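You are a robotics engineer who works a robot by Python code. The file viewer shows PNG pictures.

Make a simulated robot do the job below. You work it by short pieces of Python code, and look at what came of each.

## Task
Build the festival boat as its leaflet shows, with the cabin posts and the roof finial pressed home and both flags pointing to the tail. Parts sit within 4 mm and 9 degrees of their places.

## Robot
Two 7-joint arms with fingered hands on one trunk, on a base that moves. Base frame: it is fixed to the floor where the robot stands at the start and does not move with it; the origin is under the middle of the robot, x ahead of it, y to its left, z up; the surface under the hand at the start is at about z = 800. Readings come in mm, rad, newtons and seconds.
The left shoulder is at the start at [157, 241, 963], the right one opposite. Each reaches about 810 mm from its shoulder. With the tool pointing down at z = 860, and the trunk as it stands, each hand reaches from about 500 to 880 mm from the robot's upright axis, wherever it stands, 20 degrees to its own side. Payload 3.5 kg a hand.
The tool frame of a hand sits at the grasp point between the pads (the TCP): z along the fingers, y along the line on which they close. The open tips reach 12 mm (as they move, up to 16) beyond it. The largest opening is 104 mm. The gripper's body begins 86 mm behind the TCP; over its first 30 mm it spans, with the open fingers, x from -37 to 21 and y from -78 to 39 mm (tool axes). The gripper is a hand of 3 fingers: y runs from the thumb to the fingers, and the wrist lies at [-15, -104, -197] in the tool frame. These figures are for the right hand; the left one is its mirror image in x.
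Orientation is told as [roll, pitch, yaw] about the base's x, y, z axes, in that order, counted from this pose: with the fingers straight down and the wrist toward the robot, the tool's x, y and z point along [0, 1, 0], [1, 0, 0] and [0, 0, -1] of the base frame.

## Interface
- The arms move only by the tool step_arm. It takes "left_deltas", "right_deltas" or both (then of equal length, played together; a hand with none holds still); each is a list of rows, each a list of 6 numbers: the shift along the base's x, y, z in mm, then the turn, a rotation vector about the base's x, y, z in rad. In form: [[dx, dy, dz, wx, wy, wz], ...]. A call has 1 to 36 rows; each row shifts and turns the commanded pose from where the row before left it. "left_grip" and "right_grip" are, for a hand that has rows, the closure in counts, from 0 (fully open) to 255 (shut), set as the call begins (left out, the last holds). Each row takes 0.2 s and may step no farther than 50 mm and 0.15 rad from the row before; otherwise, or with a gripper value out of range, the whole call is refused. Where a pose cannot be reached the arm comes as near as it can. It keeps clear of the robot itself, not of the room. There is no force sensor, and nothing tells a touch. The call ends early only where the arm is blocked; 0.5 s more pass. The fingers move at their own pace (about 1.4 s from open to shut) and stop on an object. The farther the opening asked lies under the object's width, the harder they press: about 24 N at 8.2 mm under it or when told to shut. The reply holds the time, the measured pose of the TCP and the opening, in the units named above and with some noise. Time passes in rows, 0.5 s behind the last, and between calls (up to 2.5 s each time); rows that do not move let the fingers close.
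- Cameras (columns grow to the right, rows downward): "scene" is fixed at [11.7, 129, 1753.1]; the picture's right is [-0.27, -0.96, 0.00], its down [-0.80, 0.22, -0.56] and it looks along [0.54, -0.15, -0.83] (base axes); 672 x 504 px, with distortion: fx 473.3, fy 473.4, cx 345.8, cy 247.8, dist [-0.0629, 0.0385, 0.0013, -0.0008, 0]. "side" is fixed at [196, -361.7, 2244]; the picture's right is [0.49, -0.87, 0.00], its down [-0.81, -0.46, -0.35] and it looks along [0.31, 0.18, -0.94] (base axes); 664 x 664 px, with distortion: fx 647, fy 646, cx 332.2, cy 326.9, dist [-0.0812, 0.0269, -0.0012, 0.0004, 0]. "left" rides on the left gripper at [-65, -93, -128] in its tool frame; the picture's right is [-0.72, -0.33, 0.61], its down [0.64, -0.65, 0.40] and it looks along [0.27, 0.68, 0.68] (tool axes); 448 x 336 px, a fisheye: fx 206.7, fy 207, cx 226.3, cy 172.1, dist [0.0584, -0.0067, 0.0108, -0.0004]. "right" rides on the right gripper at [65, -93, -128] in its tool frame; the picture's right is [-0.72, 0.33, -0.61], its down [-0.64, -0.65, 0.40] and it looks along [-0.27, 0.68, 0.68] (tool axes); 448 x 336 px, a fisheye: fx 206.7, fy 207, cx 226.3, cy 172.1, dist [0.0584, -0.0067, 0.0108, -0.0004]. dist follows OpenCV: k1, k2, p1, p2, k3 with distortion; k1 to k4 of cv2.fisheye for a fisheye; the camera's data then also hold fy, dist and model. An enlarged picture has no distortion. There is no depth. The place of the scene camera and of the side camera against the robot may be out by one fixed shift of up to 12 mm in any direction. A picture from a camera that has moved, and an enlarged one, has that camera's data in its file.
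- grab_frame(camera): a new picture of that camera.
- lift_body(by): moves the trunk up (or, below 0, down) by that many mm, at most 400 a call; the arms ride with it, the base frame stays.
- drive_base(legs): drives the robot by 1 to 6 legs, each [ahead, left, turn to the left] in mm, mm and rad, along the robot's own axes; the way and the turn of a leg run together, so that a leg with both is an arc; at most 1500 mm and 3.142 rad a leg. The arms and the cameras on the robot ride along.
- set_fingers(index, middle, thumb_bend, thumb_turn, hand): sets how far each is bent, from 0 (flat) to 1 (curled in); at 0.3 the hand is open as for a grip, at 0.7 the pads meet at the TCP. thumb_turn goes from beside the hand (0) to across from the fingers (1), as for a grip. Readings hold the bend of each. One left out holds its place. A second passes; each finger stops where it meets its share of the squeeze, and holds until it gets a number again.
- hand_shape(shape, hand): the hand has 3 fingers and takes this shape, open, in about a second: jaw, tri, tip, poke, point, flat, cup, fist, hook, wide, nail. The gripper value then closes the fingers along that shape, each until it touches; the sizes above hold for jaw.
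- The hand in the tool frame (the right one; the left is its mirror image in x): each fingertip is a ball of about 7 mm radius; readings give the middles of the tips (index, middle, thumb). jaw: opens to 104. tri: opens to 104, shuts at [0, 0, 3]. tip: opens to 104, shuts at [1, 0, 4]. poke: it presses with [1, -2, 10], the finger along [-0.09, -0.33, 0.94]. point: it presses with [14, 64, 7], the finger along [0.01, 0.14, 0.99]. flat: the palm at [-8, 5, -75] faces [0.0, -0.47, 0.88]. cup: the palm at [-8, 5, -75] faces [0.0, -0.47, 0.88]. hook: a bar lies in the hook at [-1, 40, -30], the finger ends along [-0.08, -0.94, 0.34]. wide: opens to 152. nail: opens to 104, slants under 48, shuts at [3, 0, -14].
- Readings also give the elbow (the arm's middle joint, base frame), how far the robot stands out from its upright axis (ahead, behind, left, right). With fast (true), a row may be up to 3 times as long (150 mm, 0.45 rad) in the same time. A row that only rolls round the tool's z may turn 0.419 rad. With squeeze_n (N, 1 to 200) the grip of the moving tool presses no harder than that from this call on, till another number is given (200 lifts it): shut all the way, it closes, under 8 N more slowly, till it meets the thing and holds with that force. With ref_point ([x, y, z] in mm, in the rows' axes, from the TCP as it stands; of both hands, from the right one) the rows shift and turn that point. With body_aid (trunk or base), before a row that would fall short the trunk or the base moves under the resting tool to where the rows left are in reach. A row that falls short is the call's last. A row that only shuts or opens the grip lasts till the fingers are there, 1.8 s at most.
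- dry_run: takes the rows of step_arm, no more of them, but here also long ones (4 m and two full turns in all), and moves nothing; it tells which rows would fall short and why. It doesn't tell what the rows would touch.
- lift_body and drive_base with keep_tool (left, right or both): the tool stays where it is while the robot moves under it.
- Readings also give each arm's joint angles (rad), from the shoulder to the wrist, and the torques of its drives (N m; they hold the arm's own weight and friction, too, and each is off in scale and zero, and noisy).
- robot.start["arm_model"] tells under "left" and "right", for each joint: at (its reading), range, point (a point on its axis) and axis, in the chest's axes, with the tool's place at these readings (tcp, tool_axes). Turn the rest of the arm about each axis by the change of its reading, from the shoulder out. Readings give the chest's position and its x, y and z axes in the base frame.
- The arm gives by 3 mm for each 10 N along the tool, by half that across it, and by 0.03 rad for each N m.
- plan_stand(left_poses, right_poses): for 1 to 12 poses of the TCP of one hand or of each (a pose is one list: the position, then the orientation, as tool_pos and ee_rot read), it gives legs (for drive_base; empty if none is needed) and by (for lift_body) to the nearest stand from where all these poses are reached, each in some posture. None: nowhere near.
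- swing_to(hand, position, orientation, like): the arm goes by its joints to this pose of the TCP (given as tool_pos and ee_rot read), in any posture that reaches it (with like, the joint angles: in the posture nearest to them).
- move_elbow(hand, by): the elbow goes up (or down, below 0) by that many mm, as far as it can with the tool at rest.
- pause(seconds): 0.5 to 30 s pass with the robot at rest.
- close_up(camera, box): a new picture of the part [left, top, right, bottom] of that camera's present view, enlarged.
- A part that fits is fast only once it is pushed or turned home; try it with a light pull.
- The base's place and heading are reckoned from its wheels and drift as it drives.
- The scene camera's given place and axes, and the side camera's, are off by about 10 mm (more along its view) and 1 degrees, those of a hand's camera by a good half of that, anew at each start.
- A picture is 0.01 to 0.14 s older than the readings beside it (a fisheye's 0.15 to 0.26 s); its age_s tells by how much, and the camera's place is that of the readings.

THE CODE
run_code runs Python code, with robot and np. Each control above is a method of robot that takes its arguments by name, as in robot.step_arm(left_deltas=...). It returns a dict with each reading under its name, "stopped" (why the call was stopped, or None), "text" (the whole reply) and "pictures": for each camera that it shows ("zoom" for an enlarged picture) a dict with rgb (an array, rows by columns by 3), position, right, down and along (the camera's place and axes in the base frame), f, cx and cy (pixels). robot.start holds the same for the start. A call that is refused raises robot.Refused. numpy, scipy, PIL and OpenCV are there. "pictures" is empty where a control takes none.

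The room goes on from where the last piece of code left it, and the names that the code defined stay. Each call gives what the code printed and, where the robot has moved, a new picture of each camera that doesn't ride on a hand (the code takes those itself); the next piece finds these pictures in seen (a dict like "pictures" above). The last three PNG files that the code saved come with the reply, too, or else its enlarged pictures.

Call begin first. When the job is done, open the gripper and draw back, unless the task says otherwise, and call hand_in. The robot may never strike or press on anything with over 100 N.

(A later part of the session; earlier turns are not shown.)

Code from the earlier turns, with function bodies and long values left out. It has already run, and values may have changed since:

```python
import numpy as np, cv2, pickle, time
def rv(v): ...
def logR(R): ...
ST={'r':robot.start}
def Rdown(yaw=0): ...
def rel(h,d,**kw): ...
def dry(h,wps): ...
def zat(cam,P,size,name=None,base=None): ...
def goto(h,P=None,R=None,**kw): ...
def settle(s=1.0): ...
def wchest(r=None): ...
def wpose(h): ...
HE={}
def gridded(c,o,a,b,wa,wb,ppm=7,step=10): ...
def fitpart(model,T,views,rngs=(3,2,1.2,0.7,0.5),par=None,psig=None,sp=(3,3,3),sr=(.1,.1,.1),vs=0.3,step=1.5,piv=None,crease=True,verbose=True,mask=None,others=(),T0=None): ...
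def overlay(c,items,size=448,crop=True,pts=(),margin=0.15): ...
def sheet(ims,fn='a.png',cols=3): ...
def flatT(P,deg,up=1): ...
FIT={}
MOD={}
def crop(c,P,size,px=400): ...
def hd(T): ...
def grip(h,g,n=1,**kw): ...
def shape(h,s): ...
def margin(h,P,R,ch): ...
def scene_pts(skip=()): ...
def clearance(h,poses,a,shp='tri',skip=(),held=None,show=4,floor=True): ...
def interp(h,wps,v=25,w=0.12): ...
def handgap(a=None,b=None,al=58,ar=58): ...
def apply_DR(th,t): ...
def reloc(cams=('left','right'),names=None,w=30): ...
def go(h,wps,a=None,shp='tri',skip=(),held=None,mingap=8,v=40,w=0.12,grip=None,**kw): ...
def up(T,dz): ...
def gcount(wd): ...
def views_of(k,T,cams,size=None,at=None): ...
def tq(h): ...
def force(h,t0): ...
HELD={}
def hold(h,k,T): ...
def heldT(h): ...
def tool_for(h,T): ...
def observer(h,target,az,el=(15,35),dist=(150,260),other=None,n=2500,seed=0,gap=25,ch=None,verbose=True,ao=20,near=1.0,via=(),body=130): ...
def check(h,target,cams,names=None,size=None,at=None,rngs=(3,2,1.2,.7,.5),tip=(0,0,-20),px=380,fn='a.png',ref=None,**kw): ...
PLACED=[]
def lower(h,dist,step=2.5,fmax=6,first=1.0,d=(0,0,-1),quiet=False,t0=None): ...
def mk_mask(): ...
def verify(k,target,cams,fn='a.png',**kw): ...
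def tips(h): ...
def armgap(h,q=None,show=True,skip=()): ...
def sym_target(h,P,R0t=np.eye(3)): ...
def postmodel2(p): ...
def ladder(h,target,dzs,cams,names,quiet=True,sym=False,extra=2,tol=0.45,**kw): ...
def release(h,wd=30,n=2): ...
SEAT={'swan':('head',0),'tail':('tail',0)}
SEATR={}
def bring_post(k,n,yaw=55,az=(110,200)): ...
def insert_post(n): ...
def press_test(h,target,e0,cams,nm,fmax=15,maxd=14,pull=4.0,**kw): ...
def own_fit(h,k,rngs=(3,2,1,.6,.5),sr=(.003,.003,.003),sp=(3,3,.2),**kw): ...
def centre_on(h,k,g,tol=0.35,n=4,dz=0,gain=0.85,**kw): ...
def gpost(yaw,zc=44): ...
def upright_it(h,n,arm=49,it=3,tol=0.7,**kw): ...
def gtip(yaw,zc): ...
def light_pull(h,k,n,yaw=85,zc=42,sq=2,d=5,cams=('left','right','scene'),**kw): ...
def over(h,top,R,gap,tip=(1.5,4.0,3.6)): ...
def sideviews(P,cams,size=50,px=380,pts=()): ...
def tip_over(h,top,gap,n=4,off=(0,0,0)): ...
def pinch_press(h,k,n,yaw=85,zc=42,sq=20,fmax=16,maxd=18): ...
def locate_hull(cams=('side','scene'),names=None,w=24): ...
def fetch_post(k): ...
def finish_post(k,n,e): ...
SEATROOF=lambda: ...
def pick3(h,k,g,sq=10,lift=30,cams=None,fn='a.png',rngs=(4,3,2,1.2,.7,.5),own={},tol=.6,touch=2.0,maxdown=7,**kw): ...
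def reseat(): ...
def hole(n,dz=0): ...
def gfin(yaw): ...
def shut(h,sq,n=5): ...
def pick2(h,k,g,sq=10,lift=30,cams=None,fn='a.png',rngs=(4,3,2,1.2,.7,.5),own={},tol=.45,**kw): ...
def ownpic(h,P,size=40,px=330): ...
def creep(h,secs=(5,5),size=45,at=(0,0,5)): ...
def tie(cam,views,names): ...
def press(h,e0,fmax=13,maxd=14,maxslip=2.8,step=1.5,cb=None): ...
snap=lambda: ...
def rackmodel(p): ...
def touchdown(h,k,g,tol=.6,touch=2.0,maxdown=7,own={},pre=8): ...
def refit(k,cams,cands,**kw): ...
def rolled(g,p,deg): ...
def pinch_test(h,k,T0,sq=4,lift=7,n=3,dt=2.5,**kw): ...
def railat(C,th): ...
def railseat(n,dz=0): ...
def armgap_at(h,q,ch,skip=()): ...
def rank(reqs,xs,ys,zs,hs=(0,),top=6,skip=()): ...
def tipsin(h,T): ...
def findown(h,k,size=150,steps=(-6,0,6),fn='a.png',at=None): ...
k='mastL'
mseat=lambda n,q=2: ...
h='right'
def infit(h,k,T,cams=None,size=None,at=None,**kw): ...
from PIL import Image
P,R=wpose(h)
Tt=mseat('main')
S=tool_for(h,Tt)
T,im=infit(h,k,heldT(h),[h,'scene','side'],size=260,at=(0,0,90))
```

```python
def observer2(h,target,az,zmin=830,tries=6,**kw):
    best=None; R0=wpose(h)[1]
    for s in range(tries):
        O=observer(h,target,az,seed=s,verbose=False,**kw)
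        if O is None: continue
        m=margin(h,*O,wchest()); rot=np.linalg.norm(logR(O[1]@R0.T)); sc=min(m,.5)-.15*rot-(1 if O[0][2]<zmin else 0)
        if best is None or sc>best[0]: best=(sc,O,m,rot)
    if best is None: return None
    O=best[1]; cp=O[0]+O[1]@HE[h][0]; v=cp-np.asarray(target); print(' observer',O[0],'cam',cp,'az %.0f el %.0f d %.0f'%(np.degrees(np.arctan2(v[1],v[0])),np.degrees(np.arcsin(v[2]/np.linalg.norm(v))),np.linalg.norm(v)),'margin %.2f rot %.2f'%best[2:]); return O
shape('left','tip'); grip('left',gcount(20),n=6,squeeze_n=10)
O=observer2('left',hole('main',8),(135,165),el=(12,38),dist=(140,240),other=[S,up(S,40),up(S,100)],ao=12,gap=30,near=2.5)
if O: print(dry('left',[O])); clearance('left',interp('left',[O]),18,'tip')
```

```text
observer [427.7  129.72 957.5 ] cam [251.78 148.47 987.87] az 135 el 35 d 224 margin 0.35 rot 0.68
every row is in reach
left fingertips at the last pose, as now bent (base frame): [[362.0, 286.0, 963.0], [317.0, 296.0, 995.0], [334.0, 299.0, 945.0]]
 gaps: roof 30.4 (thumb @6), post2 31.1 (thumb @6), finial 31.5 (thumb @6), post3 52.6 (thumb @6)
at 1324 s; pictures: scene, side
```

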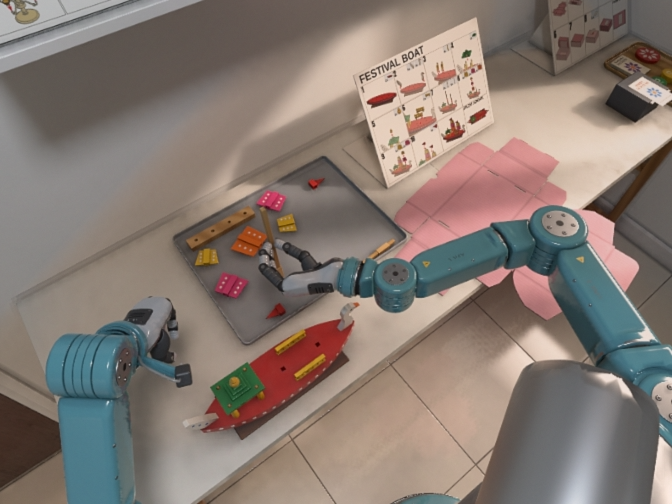

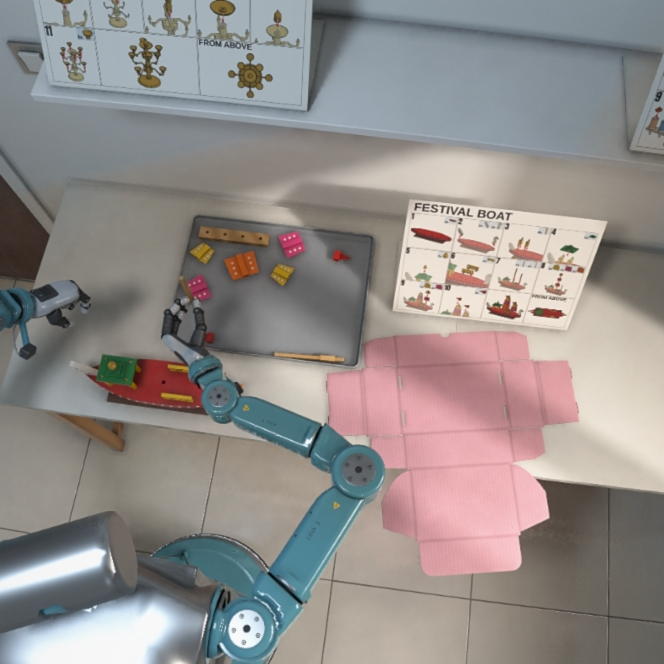

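```python
go('left',[up(O,40),O],shp='tip',mingap=20,v=25); settle(.8); armgap('left'); reloc(cams=('left',),names=['main','fore'])
S=tool_for(h,Tt); go(h,[up(S,100),up(S,55)],a=10,shp='tri',held=HELD[h],v=20,mingap=12); settle(.8); print(handgap(al=18,ar=10)); armgap(h)
NM=['main','fore']; cams=['left','right','scene','side']; FIT[k]=heldT(h); kw=dict(size=260,at=(0,0,85))
check(h,Tt,cams,NM,tip=(0,0,-20),**kw)
```

```text
gaps: roof 30.9 (thumb @8), finial 31.5 (thumb @8), post2 31.6 (thumb @8)
 arm left tail 151, roof 153, finial 159
 reloc: too few holes 2
 gaps: rail1 29.9 (part @8), rail2 30.5 (part @8), hull 34.8 (part @8)
 hands (np.float64(51.7), 'palm', 'middle')
(np.float64(52.0), 'palm', 'middle')
 arm right swan 174, rail2 191, hull 203
 tie left ['main', 'fore'] [ 0.01  1.28 -0.71]
 tie right ['main'] [0.14 0.95 0.93]
 fit inl ['le 295/380', 'ri 167/364', 'sc 256/375', 'si 181/291'] sd [0.09 0.08 0.13] [0.02 0.02 0.42] shift [0.2  0.08 0.17 0.04]
 in hand shifted [2.65 2.33 0.4 ] [ 0.49 -1.    1.39] 
 TIP-target [ 2.83  2.21 56.5 ] ang [ 0.47 -1.08  1.82]
at 1330 s; pictures: scene, side, a.png
```

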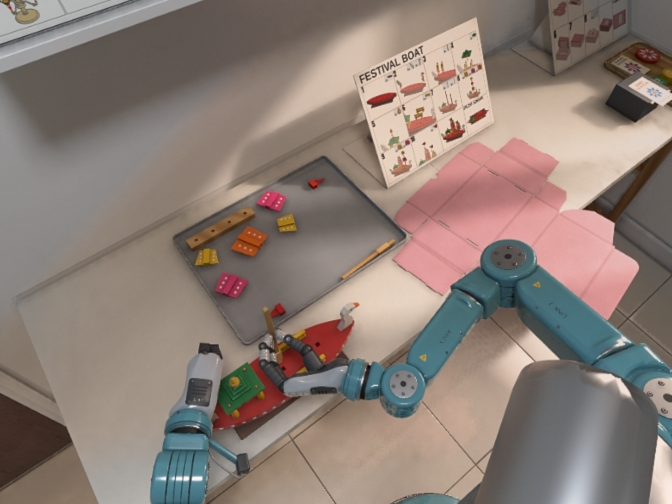

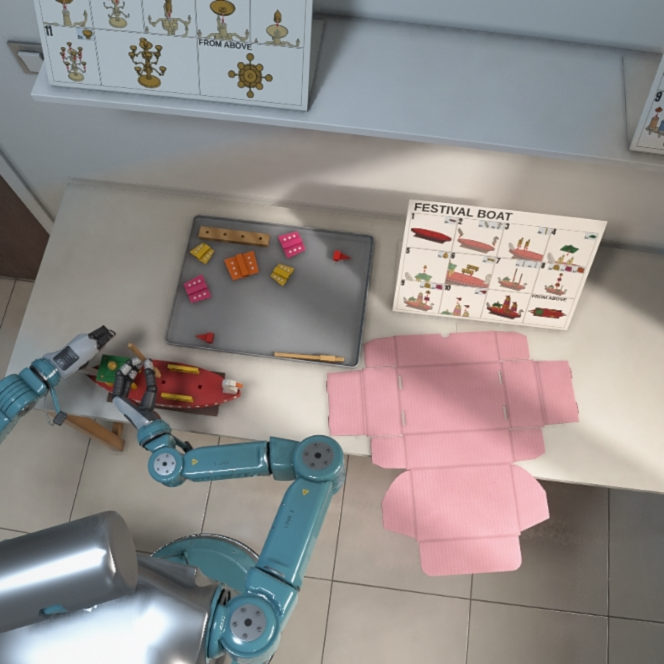

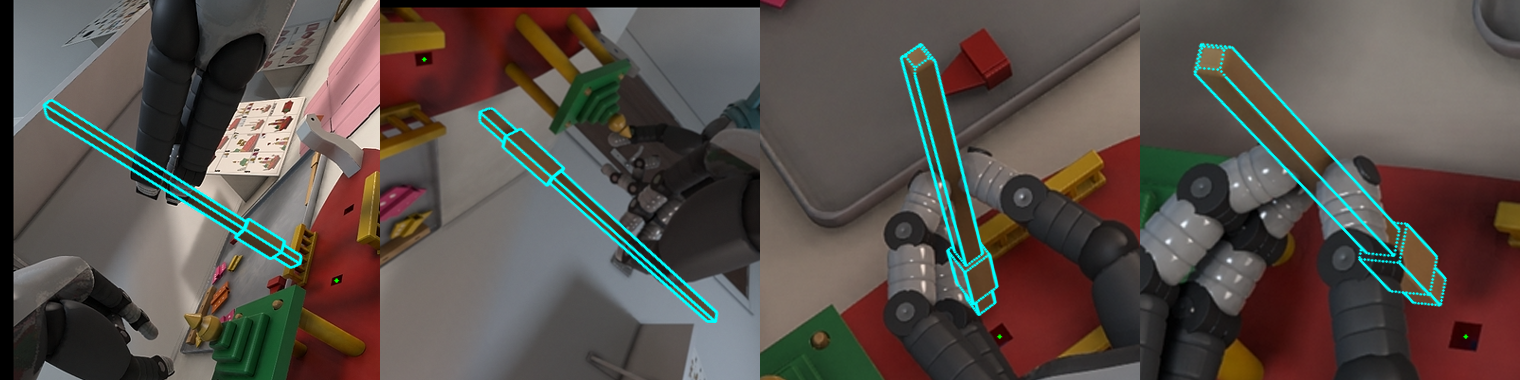

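```python
e,ang=ladder(h,Tt,[38,28,23.5,21.5],cams,NM,tip=(0,0,-20),extra=3,**kw)
ims=[]
for c in cams:
    z=zat(c,hole('main',8),50)
    if z is not None: ims.append(crop(z,hole('main',8),45,380))
sheet(ims,'b.png',cols=4)
```

```text
dz 38.0 tip [-2.52  0.32 36.61] ang [0.49 0.39 0.09]
 dz 28.0 tip [ 1.46  0.07 28.33] ang [-0.07  0.32 -4.64]
 dz 23.5 tip [-0.51 -0.04 23.03] ang [0.32 0.12 4.57]
 tie left ['fore'] [ 0.34  0.93 -1.11]
 tie: no holes
 fit inl ['le 282/389', 'ri 147/358', 'sc 274/413', 'si 180/295'] sd [0.11 0.09 0.19] [0.02 0.02 0.38] shift [0.26 1.03 0.19 0.01]
 in hand shifted [-0.62  0.2  -0.55] [0.1  0.03 0.12] 
 TIP-target [ 0.02 -0.13 21.81] ang [-0.26  0.05  0.07]
 arm right swan 164, rail2 173, hull 183
at 1337 s; pictures: scene, side, a.png, b.png
```

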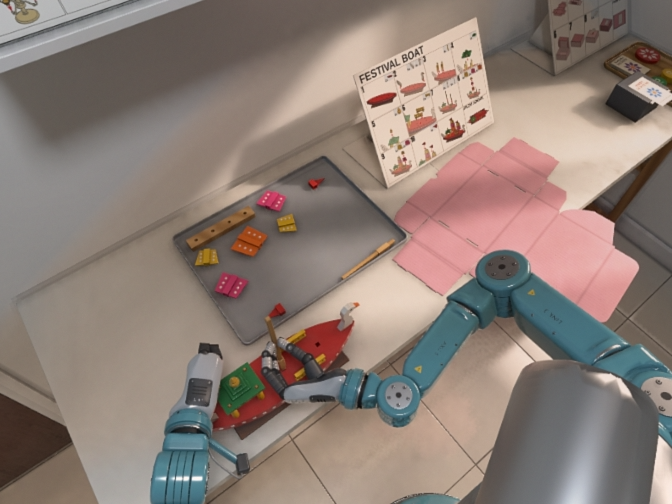

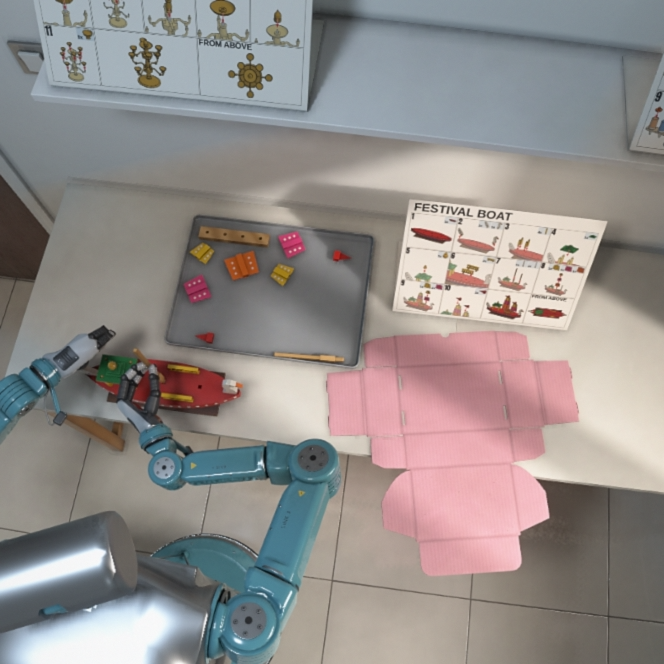

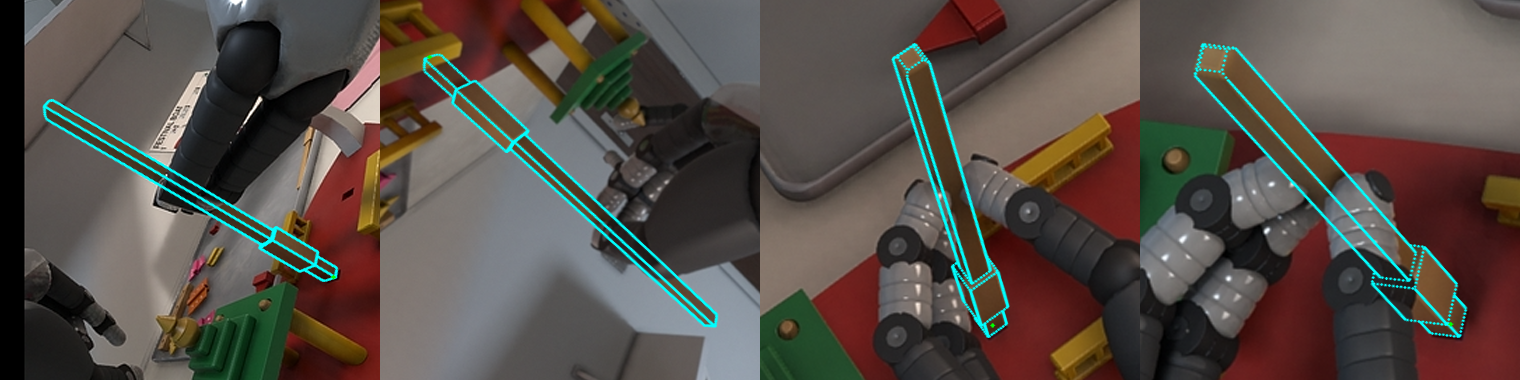

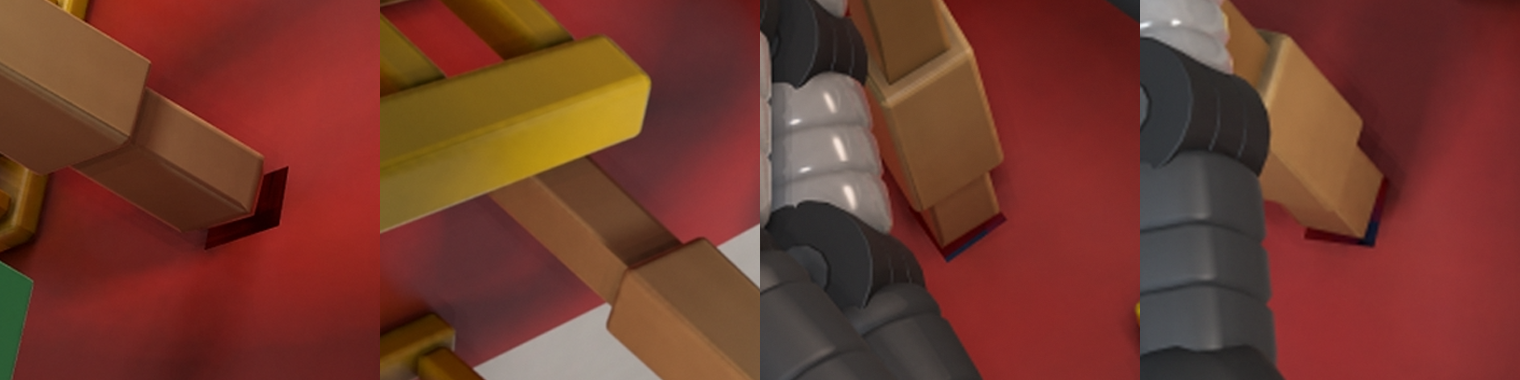

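```python
ok,d=lower(h,10,step=1,fmax=3)
e,ang=check(h,Tt,cams,NM,tip=(0,0,-20),**kw)
```

```text
lower 2.0:[0.0, 0.2, -0.2] 3.0:[0.2, -0.0, -0.2] 4.0:[-0.7, -0.7, 0.4] 5.0:[-0.2, -0.3, 0.4] 6.0:[0.2, 0.3, 0.4] 7.0:[0.3, 0.5, 0.1] 8.0:[-0.1, 0.1, 0.5] 9.0:[0.9, 0.7, 0.3] 10.0:[-0.4, -0.5, 0.7]
 moved [ -0.81  -1.1  -11.36] cmd 10.0 F [0.35 0.1  0.24]
 tie left ['fore'] [ 0.33  0.94 -1.15]
 tie: no holes
 fit inl ['le 184/368', 'ri 153/318', 'sc 248/372', 'si 153/270'] sd [0.11 0.09 0.19] [0.02 0.03 0.51] shift [0.3  1.09 0.2  0.02]
 in hand shifted [0.52 0.71 0.66] [ 0.27 -0.14 -3.77] 
 TIP-target [-0.25 -0.32 11.11] ang [ 0.06 -0.08 -3.64]
at 1342 s; pictures: scene, side, a.png
```

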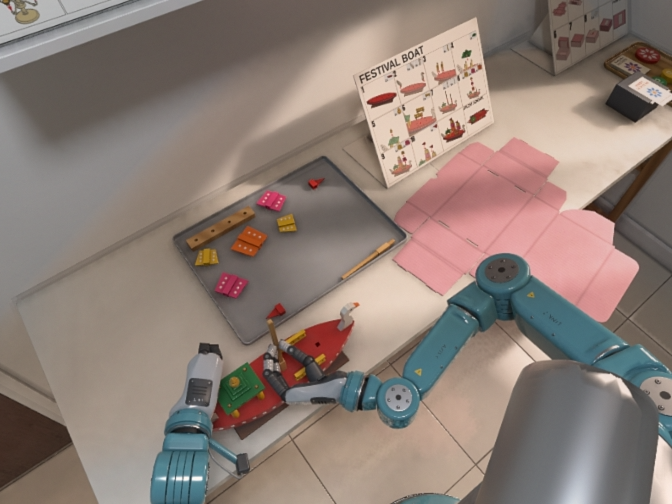

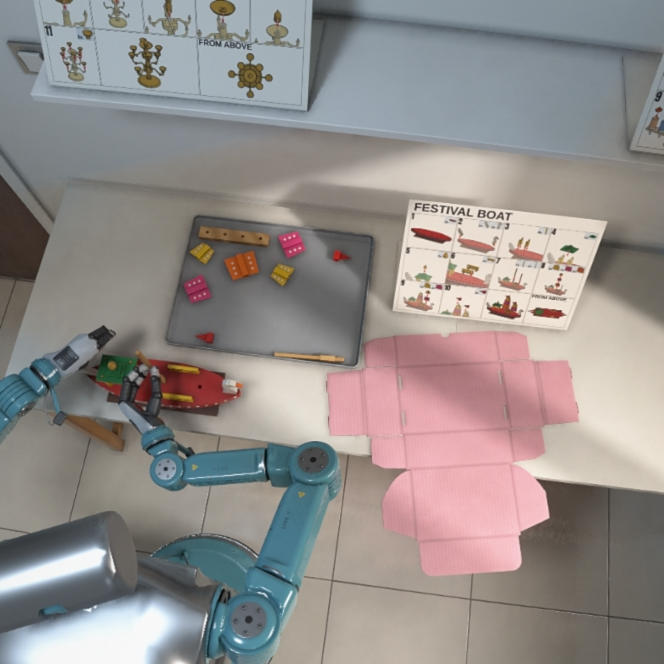

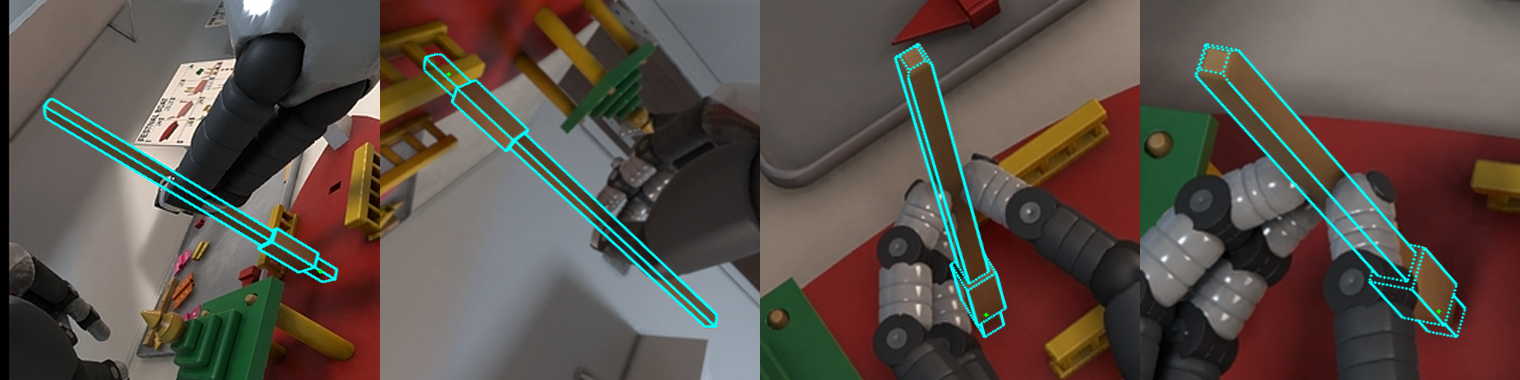

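```python
ok,d=lower(h,13,step=1,fmax=3,t0=ST['t0'])
e,ang=check(h,Tt,cams,NM,tip=(0,0,-20),fn=None,**kw)
assert abs(e[2])<1.2
rel(h,[0,0,.7]); release(h,24,n=3); settle(.6); P,R=wpose(h)
go(h,[(P+[-70,0,10],R)],shp='tri',skip=(k,),mingap=10,v=12); settle(.7)
PLACED.append(k); SEAT[k]=('main',0); SEATR[k]=rv([0,0,np.pi]); reseat()
verify(k,Tt,cams,**kw)
```

```text
lower 1.0:[1.1, 0.7, -0.1] 2.0:[0.5, -0.0, 0.6] 3.0:[-0.4, -0.1, 0.4] 4.0:[0.3, 0.2, 0.4] 5.0:[0.1, -0.2, 0.5] 6.0:[0.4, 0.2, 0.5] 7.0:[0.7, 0.5, 0.3] 8.0:[-0.0, -0.2, 0.4] 9.0:[1.3, 0.8, -0.0] 10.0:[0.3, 0.4, 0.6] 11.0:[0.3, -0.0, 0.5] 12.0:[0.4, 0.1, 0.4] 13.0:[0.4, -0.1, 1.3]
 moved [  0.85   1.12 -10.75] cmd 13 F [1.23 1.02 1.55]
 tie left ['fore'] [ 0.19  0.91 -1.23]
 tie right ['fore'] [-0.11  1.16 -0.19]
 fit inl ['le 227/331', 'ri 129/285', 'sc 214/380', 'si 154/259'] sd [0.1  0.09 0.15] [0.03 0.03 0.49] shift [0.35 0.18 0.26 0.02]
 in hand shifted [-0.94 -1.09 -0.14] [-0.29 -0.16  2.97] 
 TIP-target [-0.25 -0.35  0.21] ang [-0.2  -0.25 -0.71]
 gaps: roof 23.7 (index @0), post1 29.5 (index @0), finial 43.6 (middle @0)
 hands (np.float64(58.3), 'cam', 'middle')
 fit inl ['le 343/450', 'ri 133/429', 'sc 341/469', 'si 285/467'] sd [0.2  0.17 0.25] [0.02 0.02 0.33] shift [0.34 0.62 0.64 0.21]
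 mastL moved [-0.17 -0.48  0.98] turn [ 0.02 -0.03  1.95]
at 1354 s; pictures: scene, side, a.png
```

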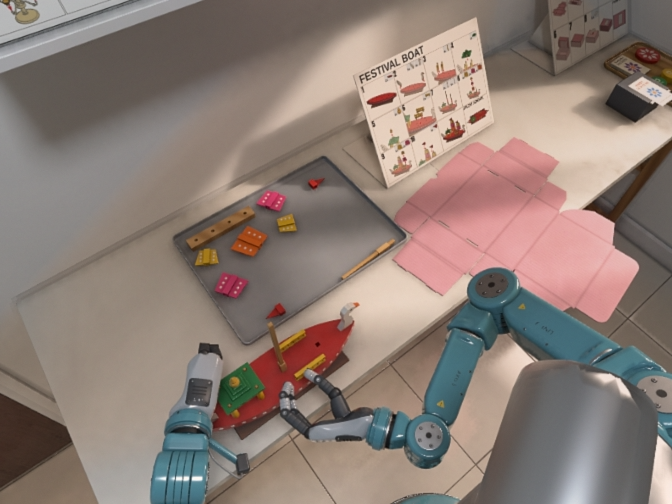

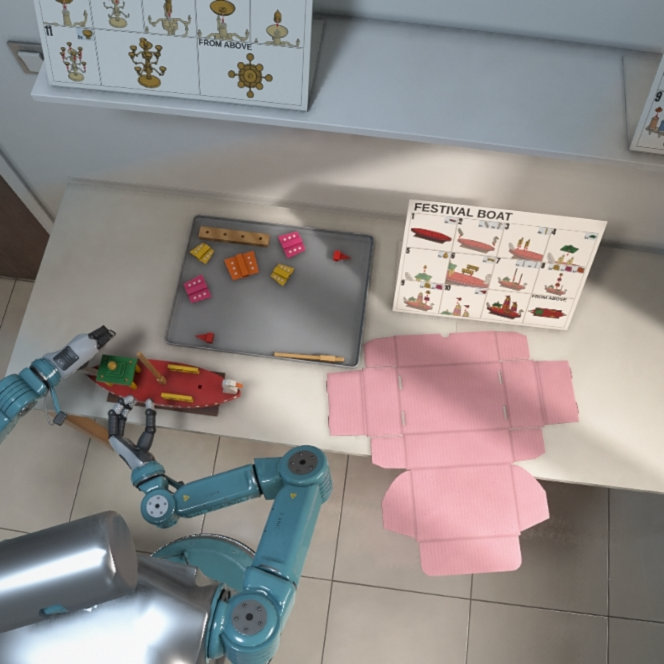

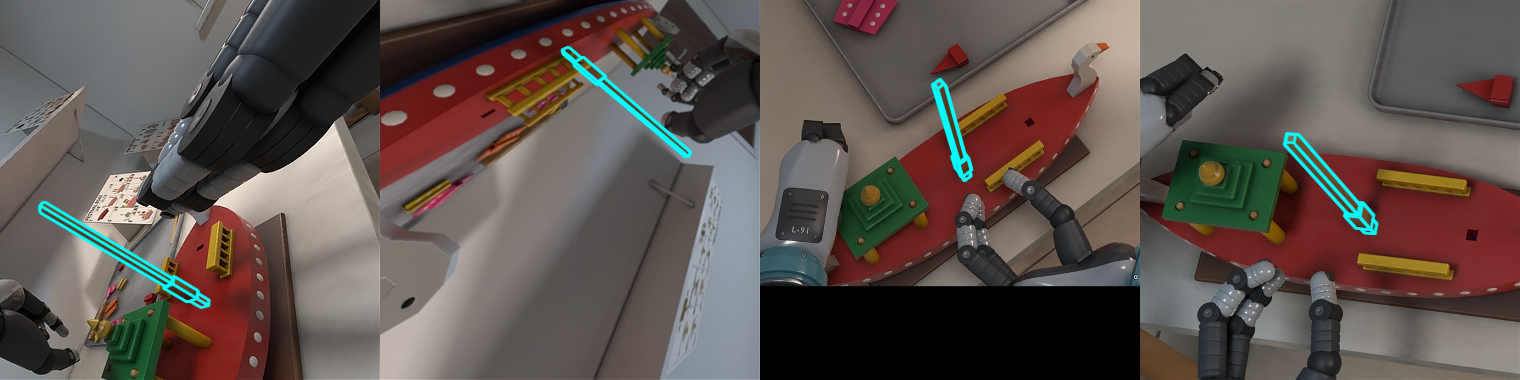

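```python
ims=sideviews(hole('main',6),['left'],size=40,px=400)
P,R=wpose('left'); go('left',[(P+[0,20,70],R),([400,260,1080],Rdown(-30))],shp='tip',mingap=20)
P,R=wpose(h); go(h,[(P+[-10,-60,70],R),(P+[20,-280,110],R)],shp='tri',mingap=15); go(h,[([560,-330,1000],Rdown(10))],shp='tri',mingap=15,w=.1); settle(.7); armgap(h)
k='mastS'
ims+=[crop(zat(c,[505,-280,810],200),[505,-280,810],200,600) for c in ('side','scene',h)]
sheet(ims[1:],'a.png'); sheet(ims[:1],'b.png')
z=zat(h,[505,-280,810],220); Image.fromarray(np.asarray(gridded(z,np.array([505,-285,812.]),np.array([0,-1.,0]),np.array([-1.,0,0]),200,70,ppm=7))).save('c.png')
```

```text
gaps: roof 31.3 (thumb @0), finial 31.5 (thumb @0), post2 31.9 (thumb @0)
 hands (np.float64(58.4), 'cam', 'middle')
right hand would fall short: row 1, 2 (row 1: the arm would meet the robot's body; short by 67.0 mm and 0.0 rad; the last pose is in reach with the trunk moved by 100.0 mm; with body_aid the robot looks for a place from which the rows are in reach)
right fingertips at the last pose, as now bent (base frame): [[396.0, -90.0, 1063.0], [395.0, -88.0, 1081.0], [409.0, -125.0, 1076.0]]
Traceback (most recent call last):
  File "code175", line 3, in <module>
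    P,R=wpose(h); go(h,[(P+[-10,-60,70],R),(P+[20,-280,110],R)],shp='tri',mingap=15); go(h,[([560,-330,1000],Rdown(10))],shp='tri',mingap=15,w=.1); settle(.7); armgap(h)
                  ~~^^^^^^^^^^^^^^^^^^^^^^^^^^^^^^^^^^^^^^^^^^^^^^^^^^^^^^^^^^^^^^^^
RuntimeError: not in reach
at 1356 s; pictures: scene, side, 7126_zoom.png
```

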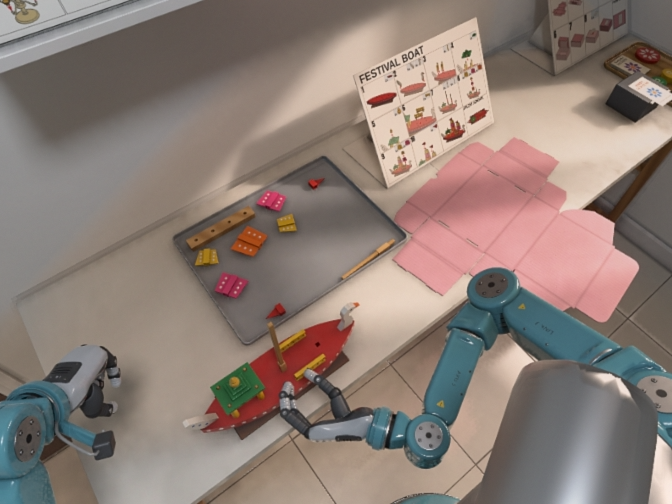

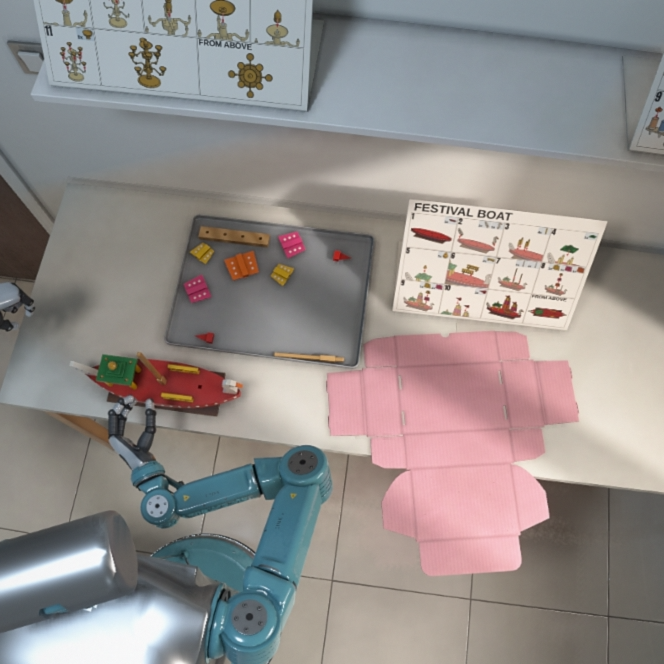

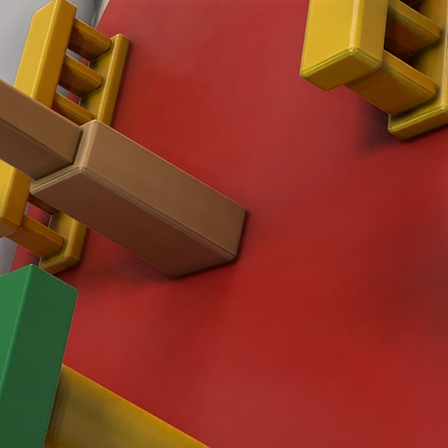

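```python
k='mastS'; P,R=wpose(h); R1=rv([0,.35,0])@R
go(h,[(P+[15,-70,60],R1),([430,-160,1050],R1)],shp='tri',mingap=15,v=25); armgap(h); go(h,[([560,-330,1000],Rdown(10))],shp='tri',mingap=15,w=.1); settle(.7); armgap(h)
ims=[crop(zat(c,[505,-280,810],200),[505,-280,810],200,600) for c in ('side','scene')]
sheet(ims,'a.png',cols=2)
z=zat('side',[505,-280,810],220); im=gridded(z,np.array([505,-285,812.]),np.array([0,-1.,0]),np.array([-1.,0,0]),200,70,ppm=7); print(type(im)); sheet([im],'c.png',cols=1)
```

```text
gaps: mastL 55.6 (middle @2), roof 60.9 (index @0), post1 70.1 (index @0)
 arm right swan 237, mastL 276, hull 296
 gaps: floor 184.6 (index @16), swan inf (index @0), leaflet inf (index @0)
 arm right shelf 216, floor 283, leaflet 300
<class 'numpy.ndarray'>
at 1364 s; pictures: scene, side, a.png, c.png
```

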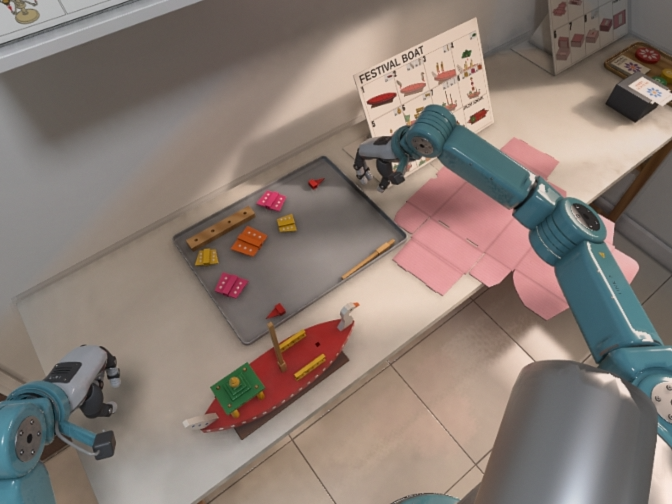

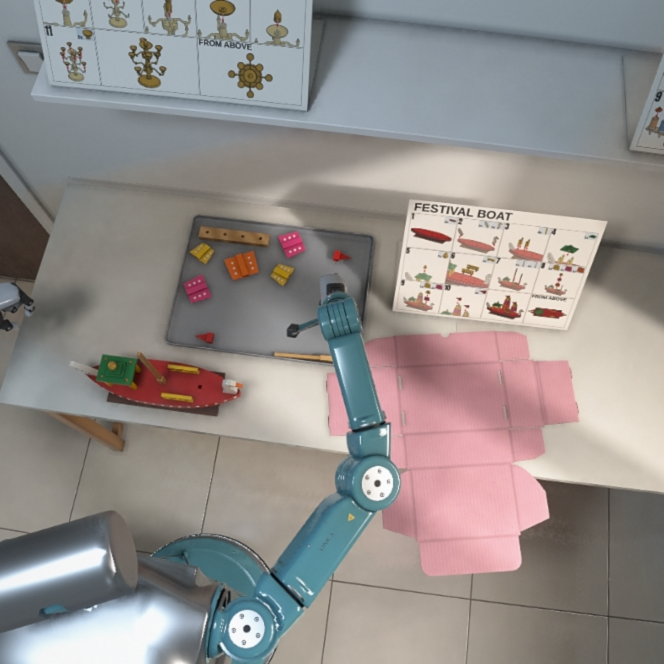

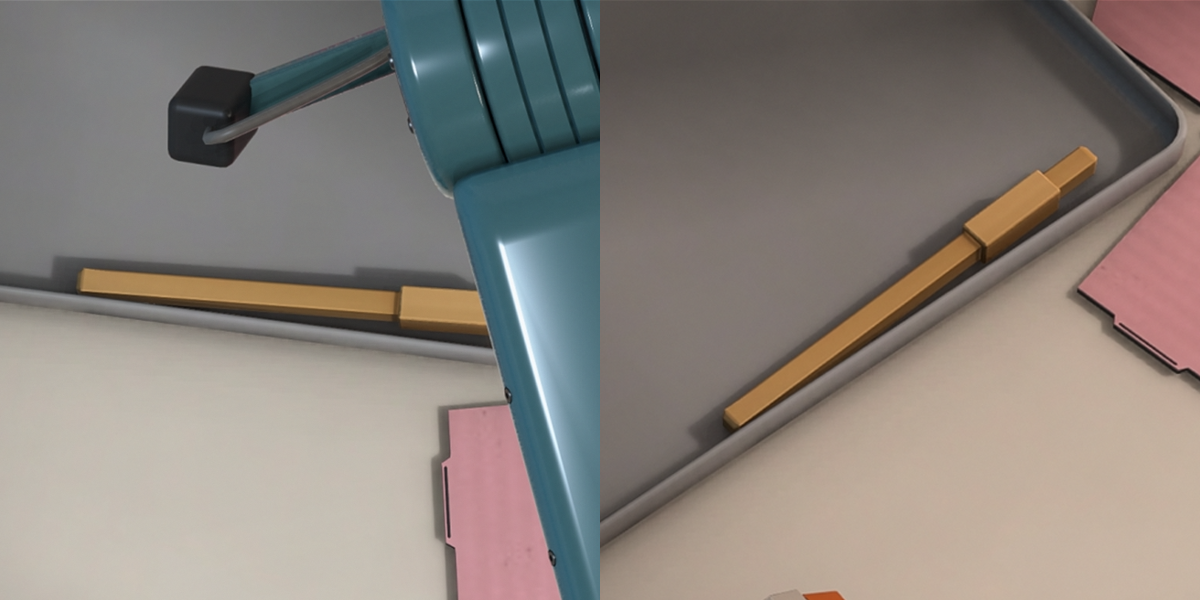

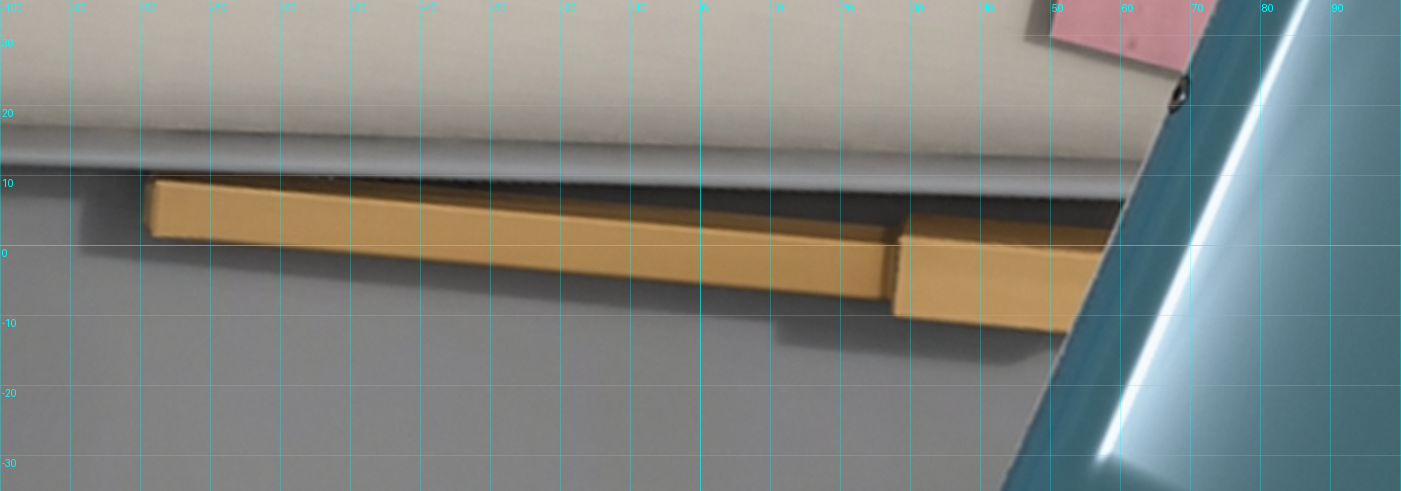

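```python
print(FIT[k][1]); rimp=scene_pts()['rim']; print(rimp[:,2].max())
grip(h,gcount(50),n=3); settle(.5); tl=np.array(ST['r']['right_fingertips']); print(tl)
Rp=Rdown(hd(FIT[k])-90); th=FIT[k][0]+FIT[k][1]@[0,0,24]; th=np.array([th[0]-17,th[1],823.0])   # thumb middle
A=(th-Rp@tl[2],Rp); print(A[0],margin(h,*A,wchest()))
go(h,[up(A,30)],shp='tri',mingap=10,v=25); settle(.8); armgap(h); s,d=findown(h,k,size=200,steps=(-4,0,4),at=(0,0,40))
```

```text
[[-0.    1.   -0.08]
 [ 0.02  0.08  1.  ]
 [ 1.    0.   -0.02]]
813.0
[[  8.8  32.4   4.1]
 [ -8.8  33.    4.5]
 [ -0.6 -33.1   3.3]]
[ 524.42 -320.14  826.3 ] 0.9932821437098976
 gaps: mastS 30.1 (thumb @6), rim 32.6 (thumb @6), floor 40.9 (index @6)
 arm right swan 193, floor 198, mastS 208
 found 0.78 drift [-2.17 -0.48  0.04] -0.33 deg
at 1368 s; pictures: scene, side, a.png
```

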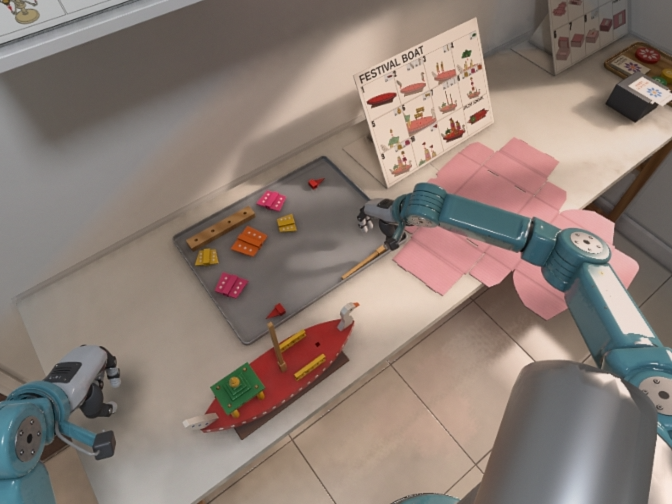

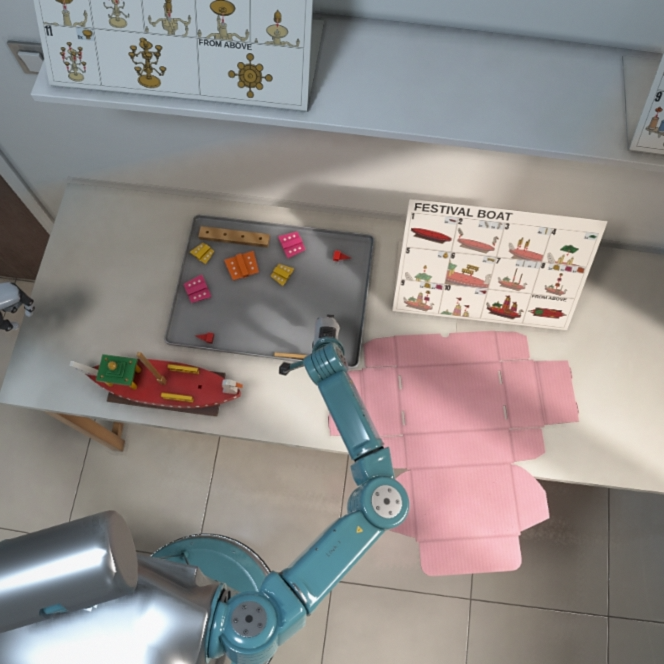

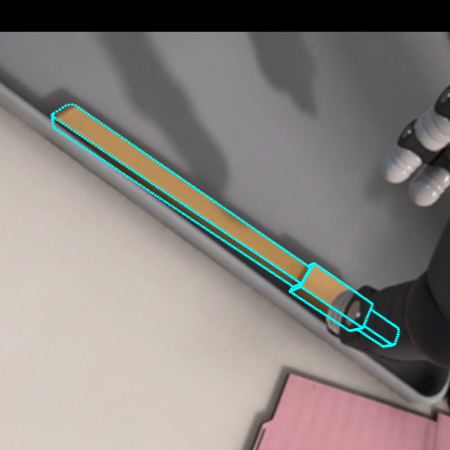

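```python
apply_DR(0,d); goto(h,A[0]+[2.5,0,3],A[1],v=6); settle(.6); print(tips(h)[2])
ok,dd=lower(h,7,step=.75,fmax=1.8); print(tips(h)[2])
rel(h,[0,0,1.3]); settle(.4); print(tips(h)[2],force(h,ST['t0']))
for i in range(4):
    rel(h,[4,0,0 if i<3 else -1.5],v=2); print(tips(h)[2],force(h,ST['t0']))
settle(.6)
def mastfit(k,cams,cands,size=220,at=(0,0,60)):
    vs=views_of(k,cands[0],cams,size,at); mk=mk_mask(); res=[]
    for T in cands:
        try: T2,info=fitpart(MOD[k],T,vs,rngs=(5,3,1.5,.8,.5),sp=(5,5,.7),sr=(.02,.02,.08),mask=mk,verbose=False,vs=.2); res.append((sum(info['inl'])/sum(info['nvis']),T2,info))
        except Exception: pass
    res.sort(key=lambda t:-t[0]); s,T,info=res[0]; print(' %.2f'%s,T[0],'hd %.1f'%hd(T),T[1][:,0],info['inl'],info['nvis'])
    sheet([overlay(v,[(MOD[k],T)],420) for v in vs]); return T
def mastat(P,deg,tilt=1.0):
    T=flatT([P[0],P[1],810.9],deg); return (T[0],T[1]@rv([0,-np.radians(tilt),0]))
print(mastat([0,0],90)[1])
T=mastfit(k,[h,'scene','side'],[mastat([510.4+dx,-347.4],94.7+dx/2.4) for dx in (16,8,12,20)])
```

```text
[ 492.89 -323.87  827.39]
 lower 1.8:[0.5, 0.0, -0.9] 2.5:[0.9, -0.1, -0.8] 3.2:[0.4, -0.3, -0.3] 4.0:[0.9, 0.1, -0.9] 4.8:[0.3, -0.3, 0.3] 5.5:[1.2, -0.0, -0.3] 6.2:[1.1, 0.1, 1.0] 7.0:[-0.1, 0.4, 2.3]
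 moved [-1.53  0.23 -6.45] cmd 7.0 F [-0.08  0.46  1.8 ]
[ 490.29 -322.95  820.94]
Traceback (most recent call last):
  File "code178", line 3, in <module>
    rel(h,[0,0,1.3]); settle(.4); print(tips(h)[2],force(h,ST['t0']))
                      ~~~~~~^^^^
  File "code20", line 5, in settle
    def settle(s=1.0): return upd(robot.pause(seconds=s))
                                  ~~~~~~~~~~~^^^^^^^^^^^
Refused: 0.4 is not a number from 0.5 to 30
at 1376 s; pictures: scene, side
```

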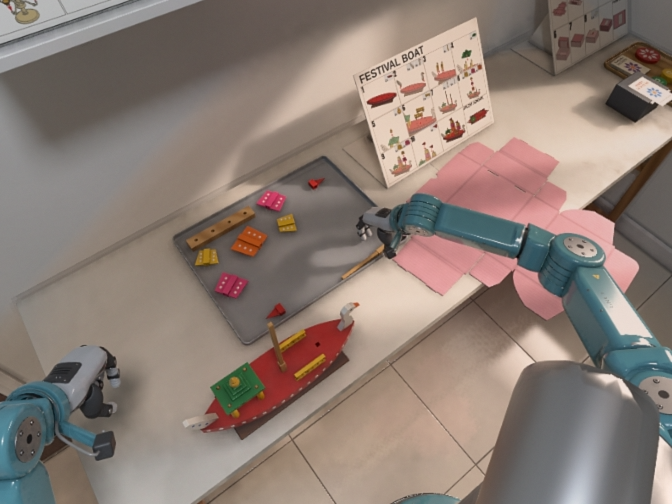

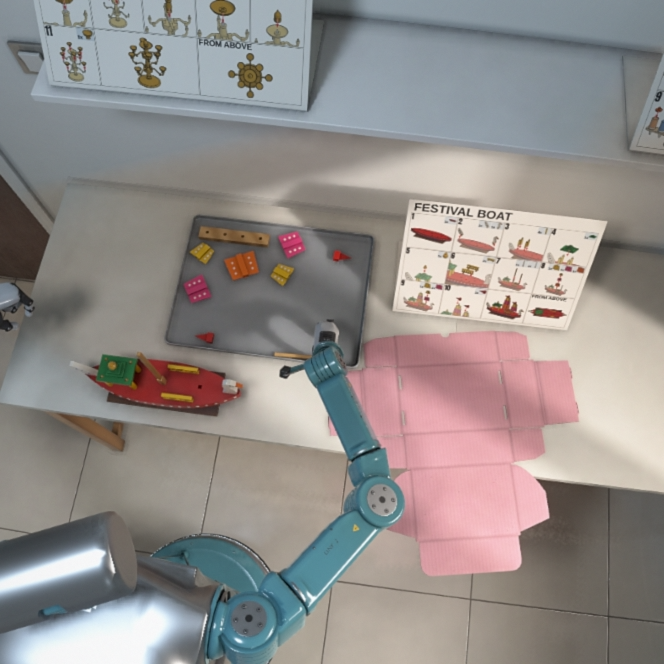

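```python
rel(h,[0,0,.9]); settle(.5); print(tips(h)[2],force(h,ST['t0']))
for st in ([3,0,0],[3,0,0],[3,0,0],[3,0,-.7],[4,0,-1.5],[4,0,-1.5],[5,0,-1]):
    rel(h,st,v=2); F=force(h,ST['t0']); print(tips(h)[2],F)
    if np.linalg.norm(F)>4: break
settle(.6)
def mastfit(k,cams,cands,size=220,at=(0,0,60)):
    vs=views_of(k,cands[0],cams,size,at); mk=mk_mask(); res=[]
    for T in cands:
        try: T2,info=fitpart(MOD[k],T,vs,rngs=(5,3,1.5,.8,.5),sp=(5,5,.7),sr=(.02,.02,.08),mask=mk,verbose=False,vs=.2); res.append((sum(info['inl'])/sum(info['nvis']),T2,info))
        except Exception: pass
    res.sort(key=lambda t:-t[0]); s,T,info=res[0]; print(' %.2f'%s,T[0],'hd %.1f'%hd(T),T[1][:,0],info['inl'],info['nvis'])
    sheet([overlay(v,[(MOD[k],T)],420) for v in vs]); return T
def mastat(P,deg,tilt=1.0):
    T=flatT([P[0],P[1],810.9],deg); return (T[0],T[1]@rv([0,-np.radians(tilt),0]))
print(mastat([0,0],90)[1])
T=mastfit(k,[h,'scene','side'],[mastat([510.4+dx,-347.4],94.7+dx/2.4) for dx in (16,0,8,12,20,25)])
```

```text
[ 492.44 -321.52  822.97] [0.25 0.33 0.47]
[ 494.11 -323.76  823.09] [-0.27 -0.08  0.82]
[ 495.27 -323.07  823.02] [-1.5  -0.35  0.92]
[ 497.91 -322.97  822.99] [-1.85 -0.75  1.53]
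[ 502.83 -322.64  823.08] [-2.12 -0.83  2.45]
[ 505.79 -323.79  822.54] [-2.48 -0.76  2.95]
[ 509.53 -323.37  822.79] [-3.22 -0.92  4.48]
[[ 0.    1.    0.  ]
 [ 0.02 -0.    1.  ]
 [ 1.    0.   -0.02]]
 0.21 [ 516.   -348.37  811.01] hd 95.9 [-0.    0.02  1.  ] [38, 78, 46] [284, 334, 164]
at 1382 s; pictures: scene, side, a.png
```

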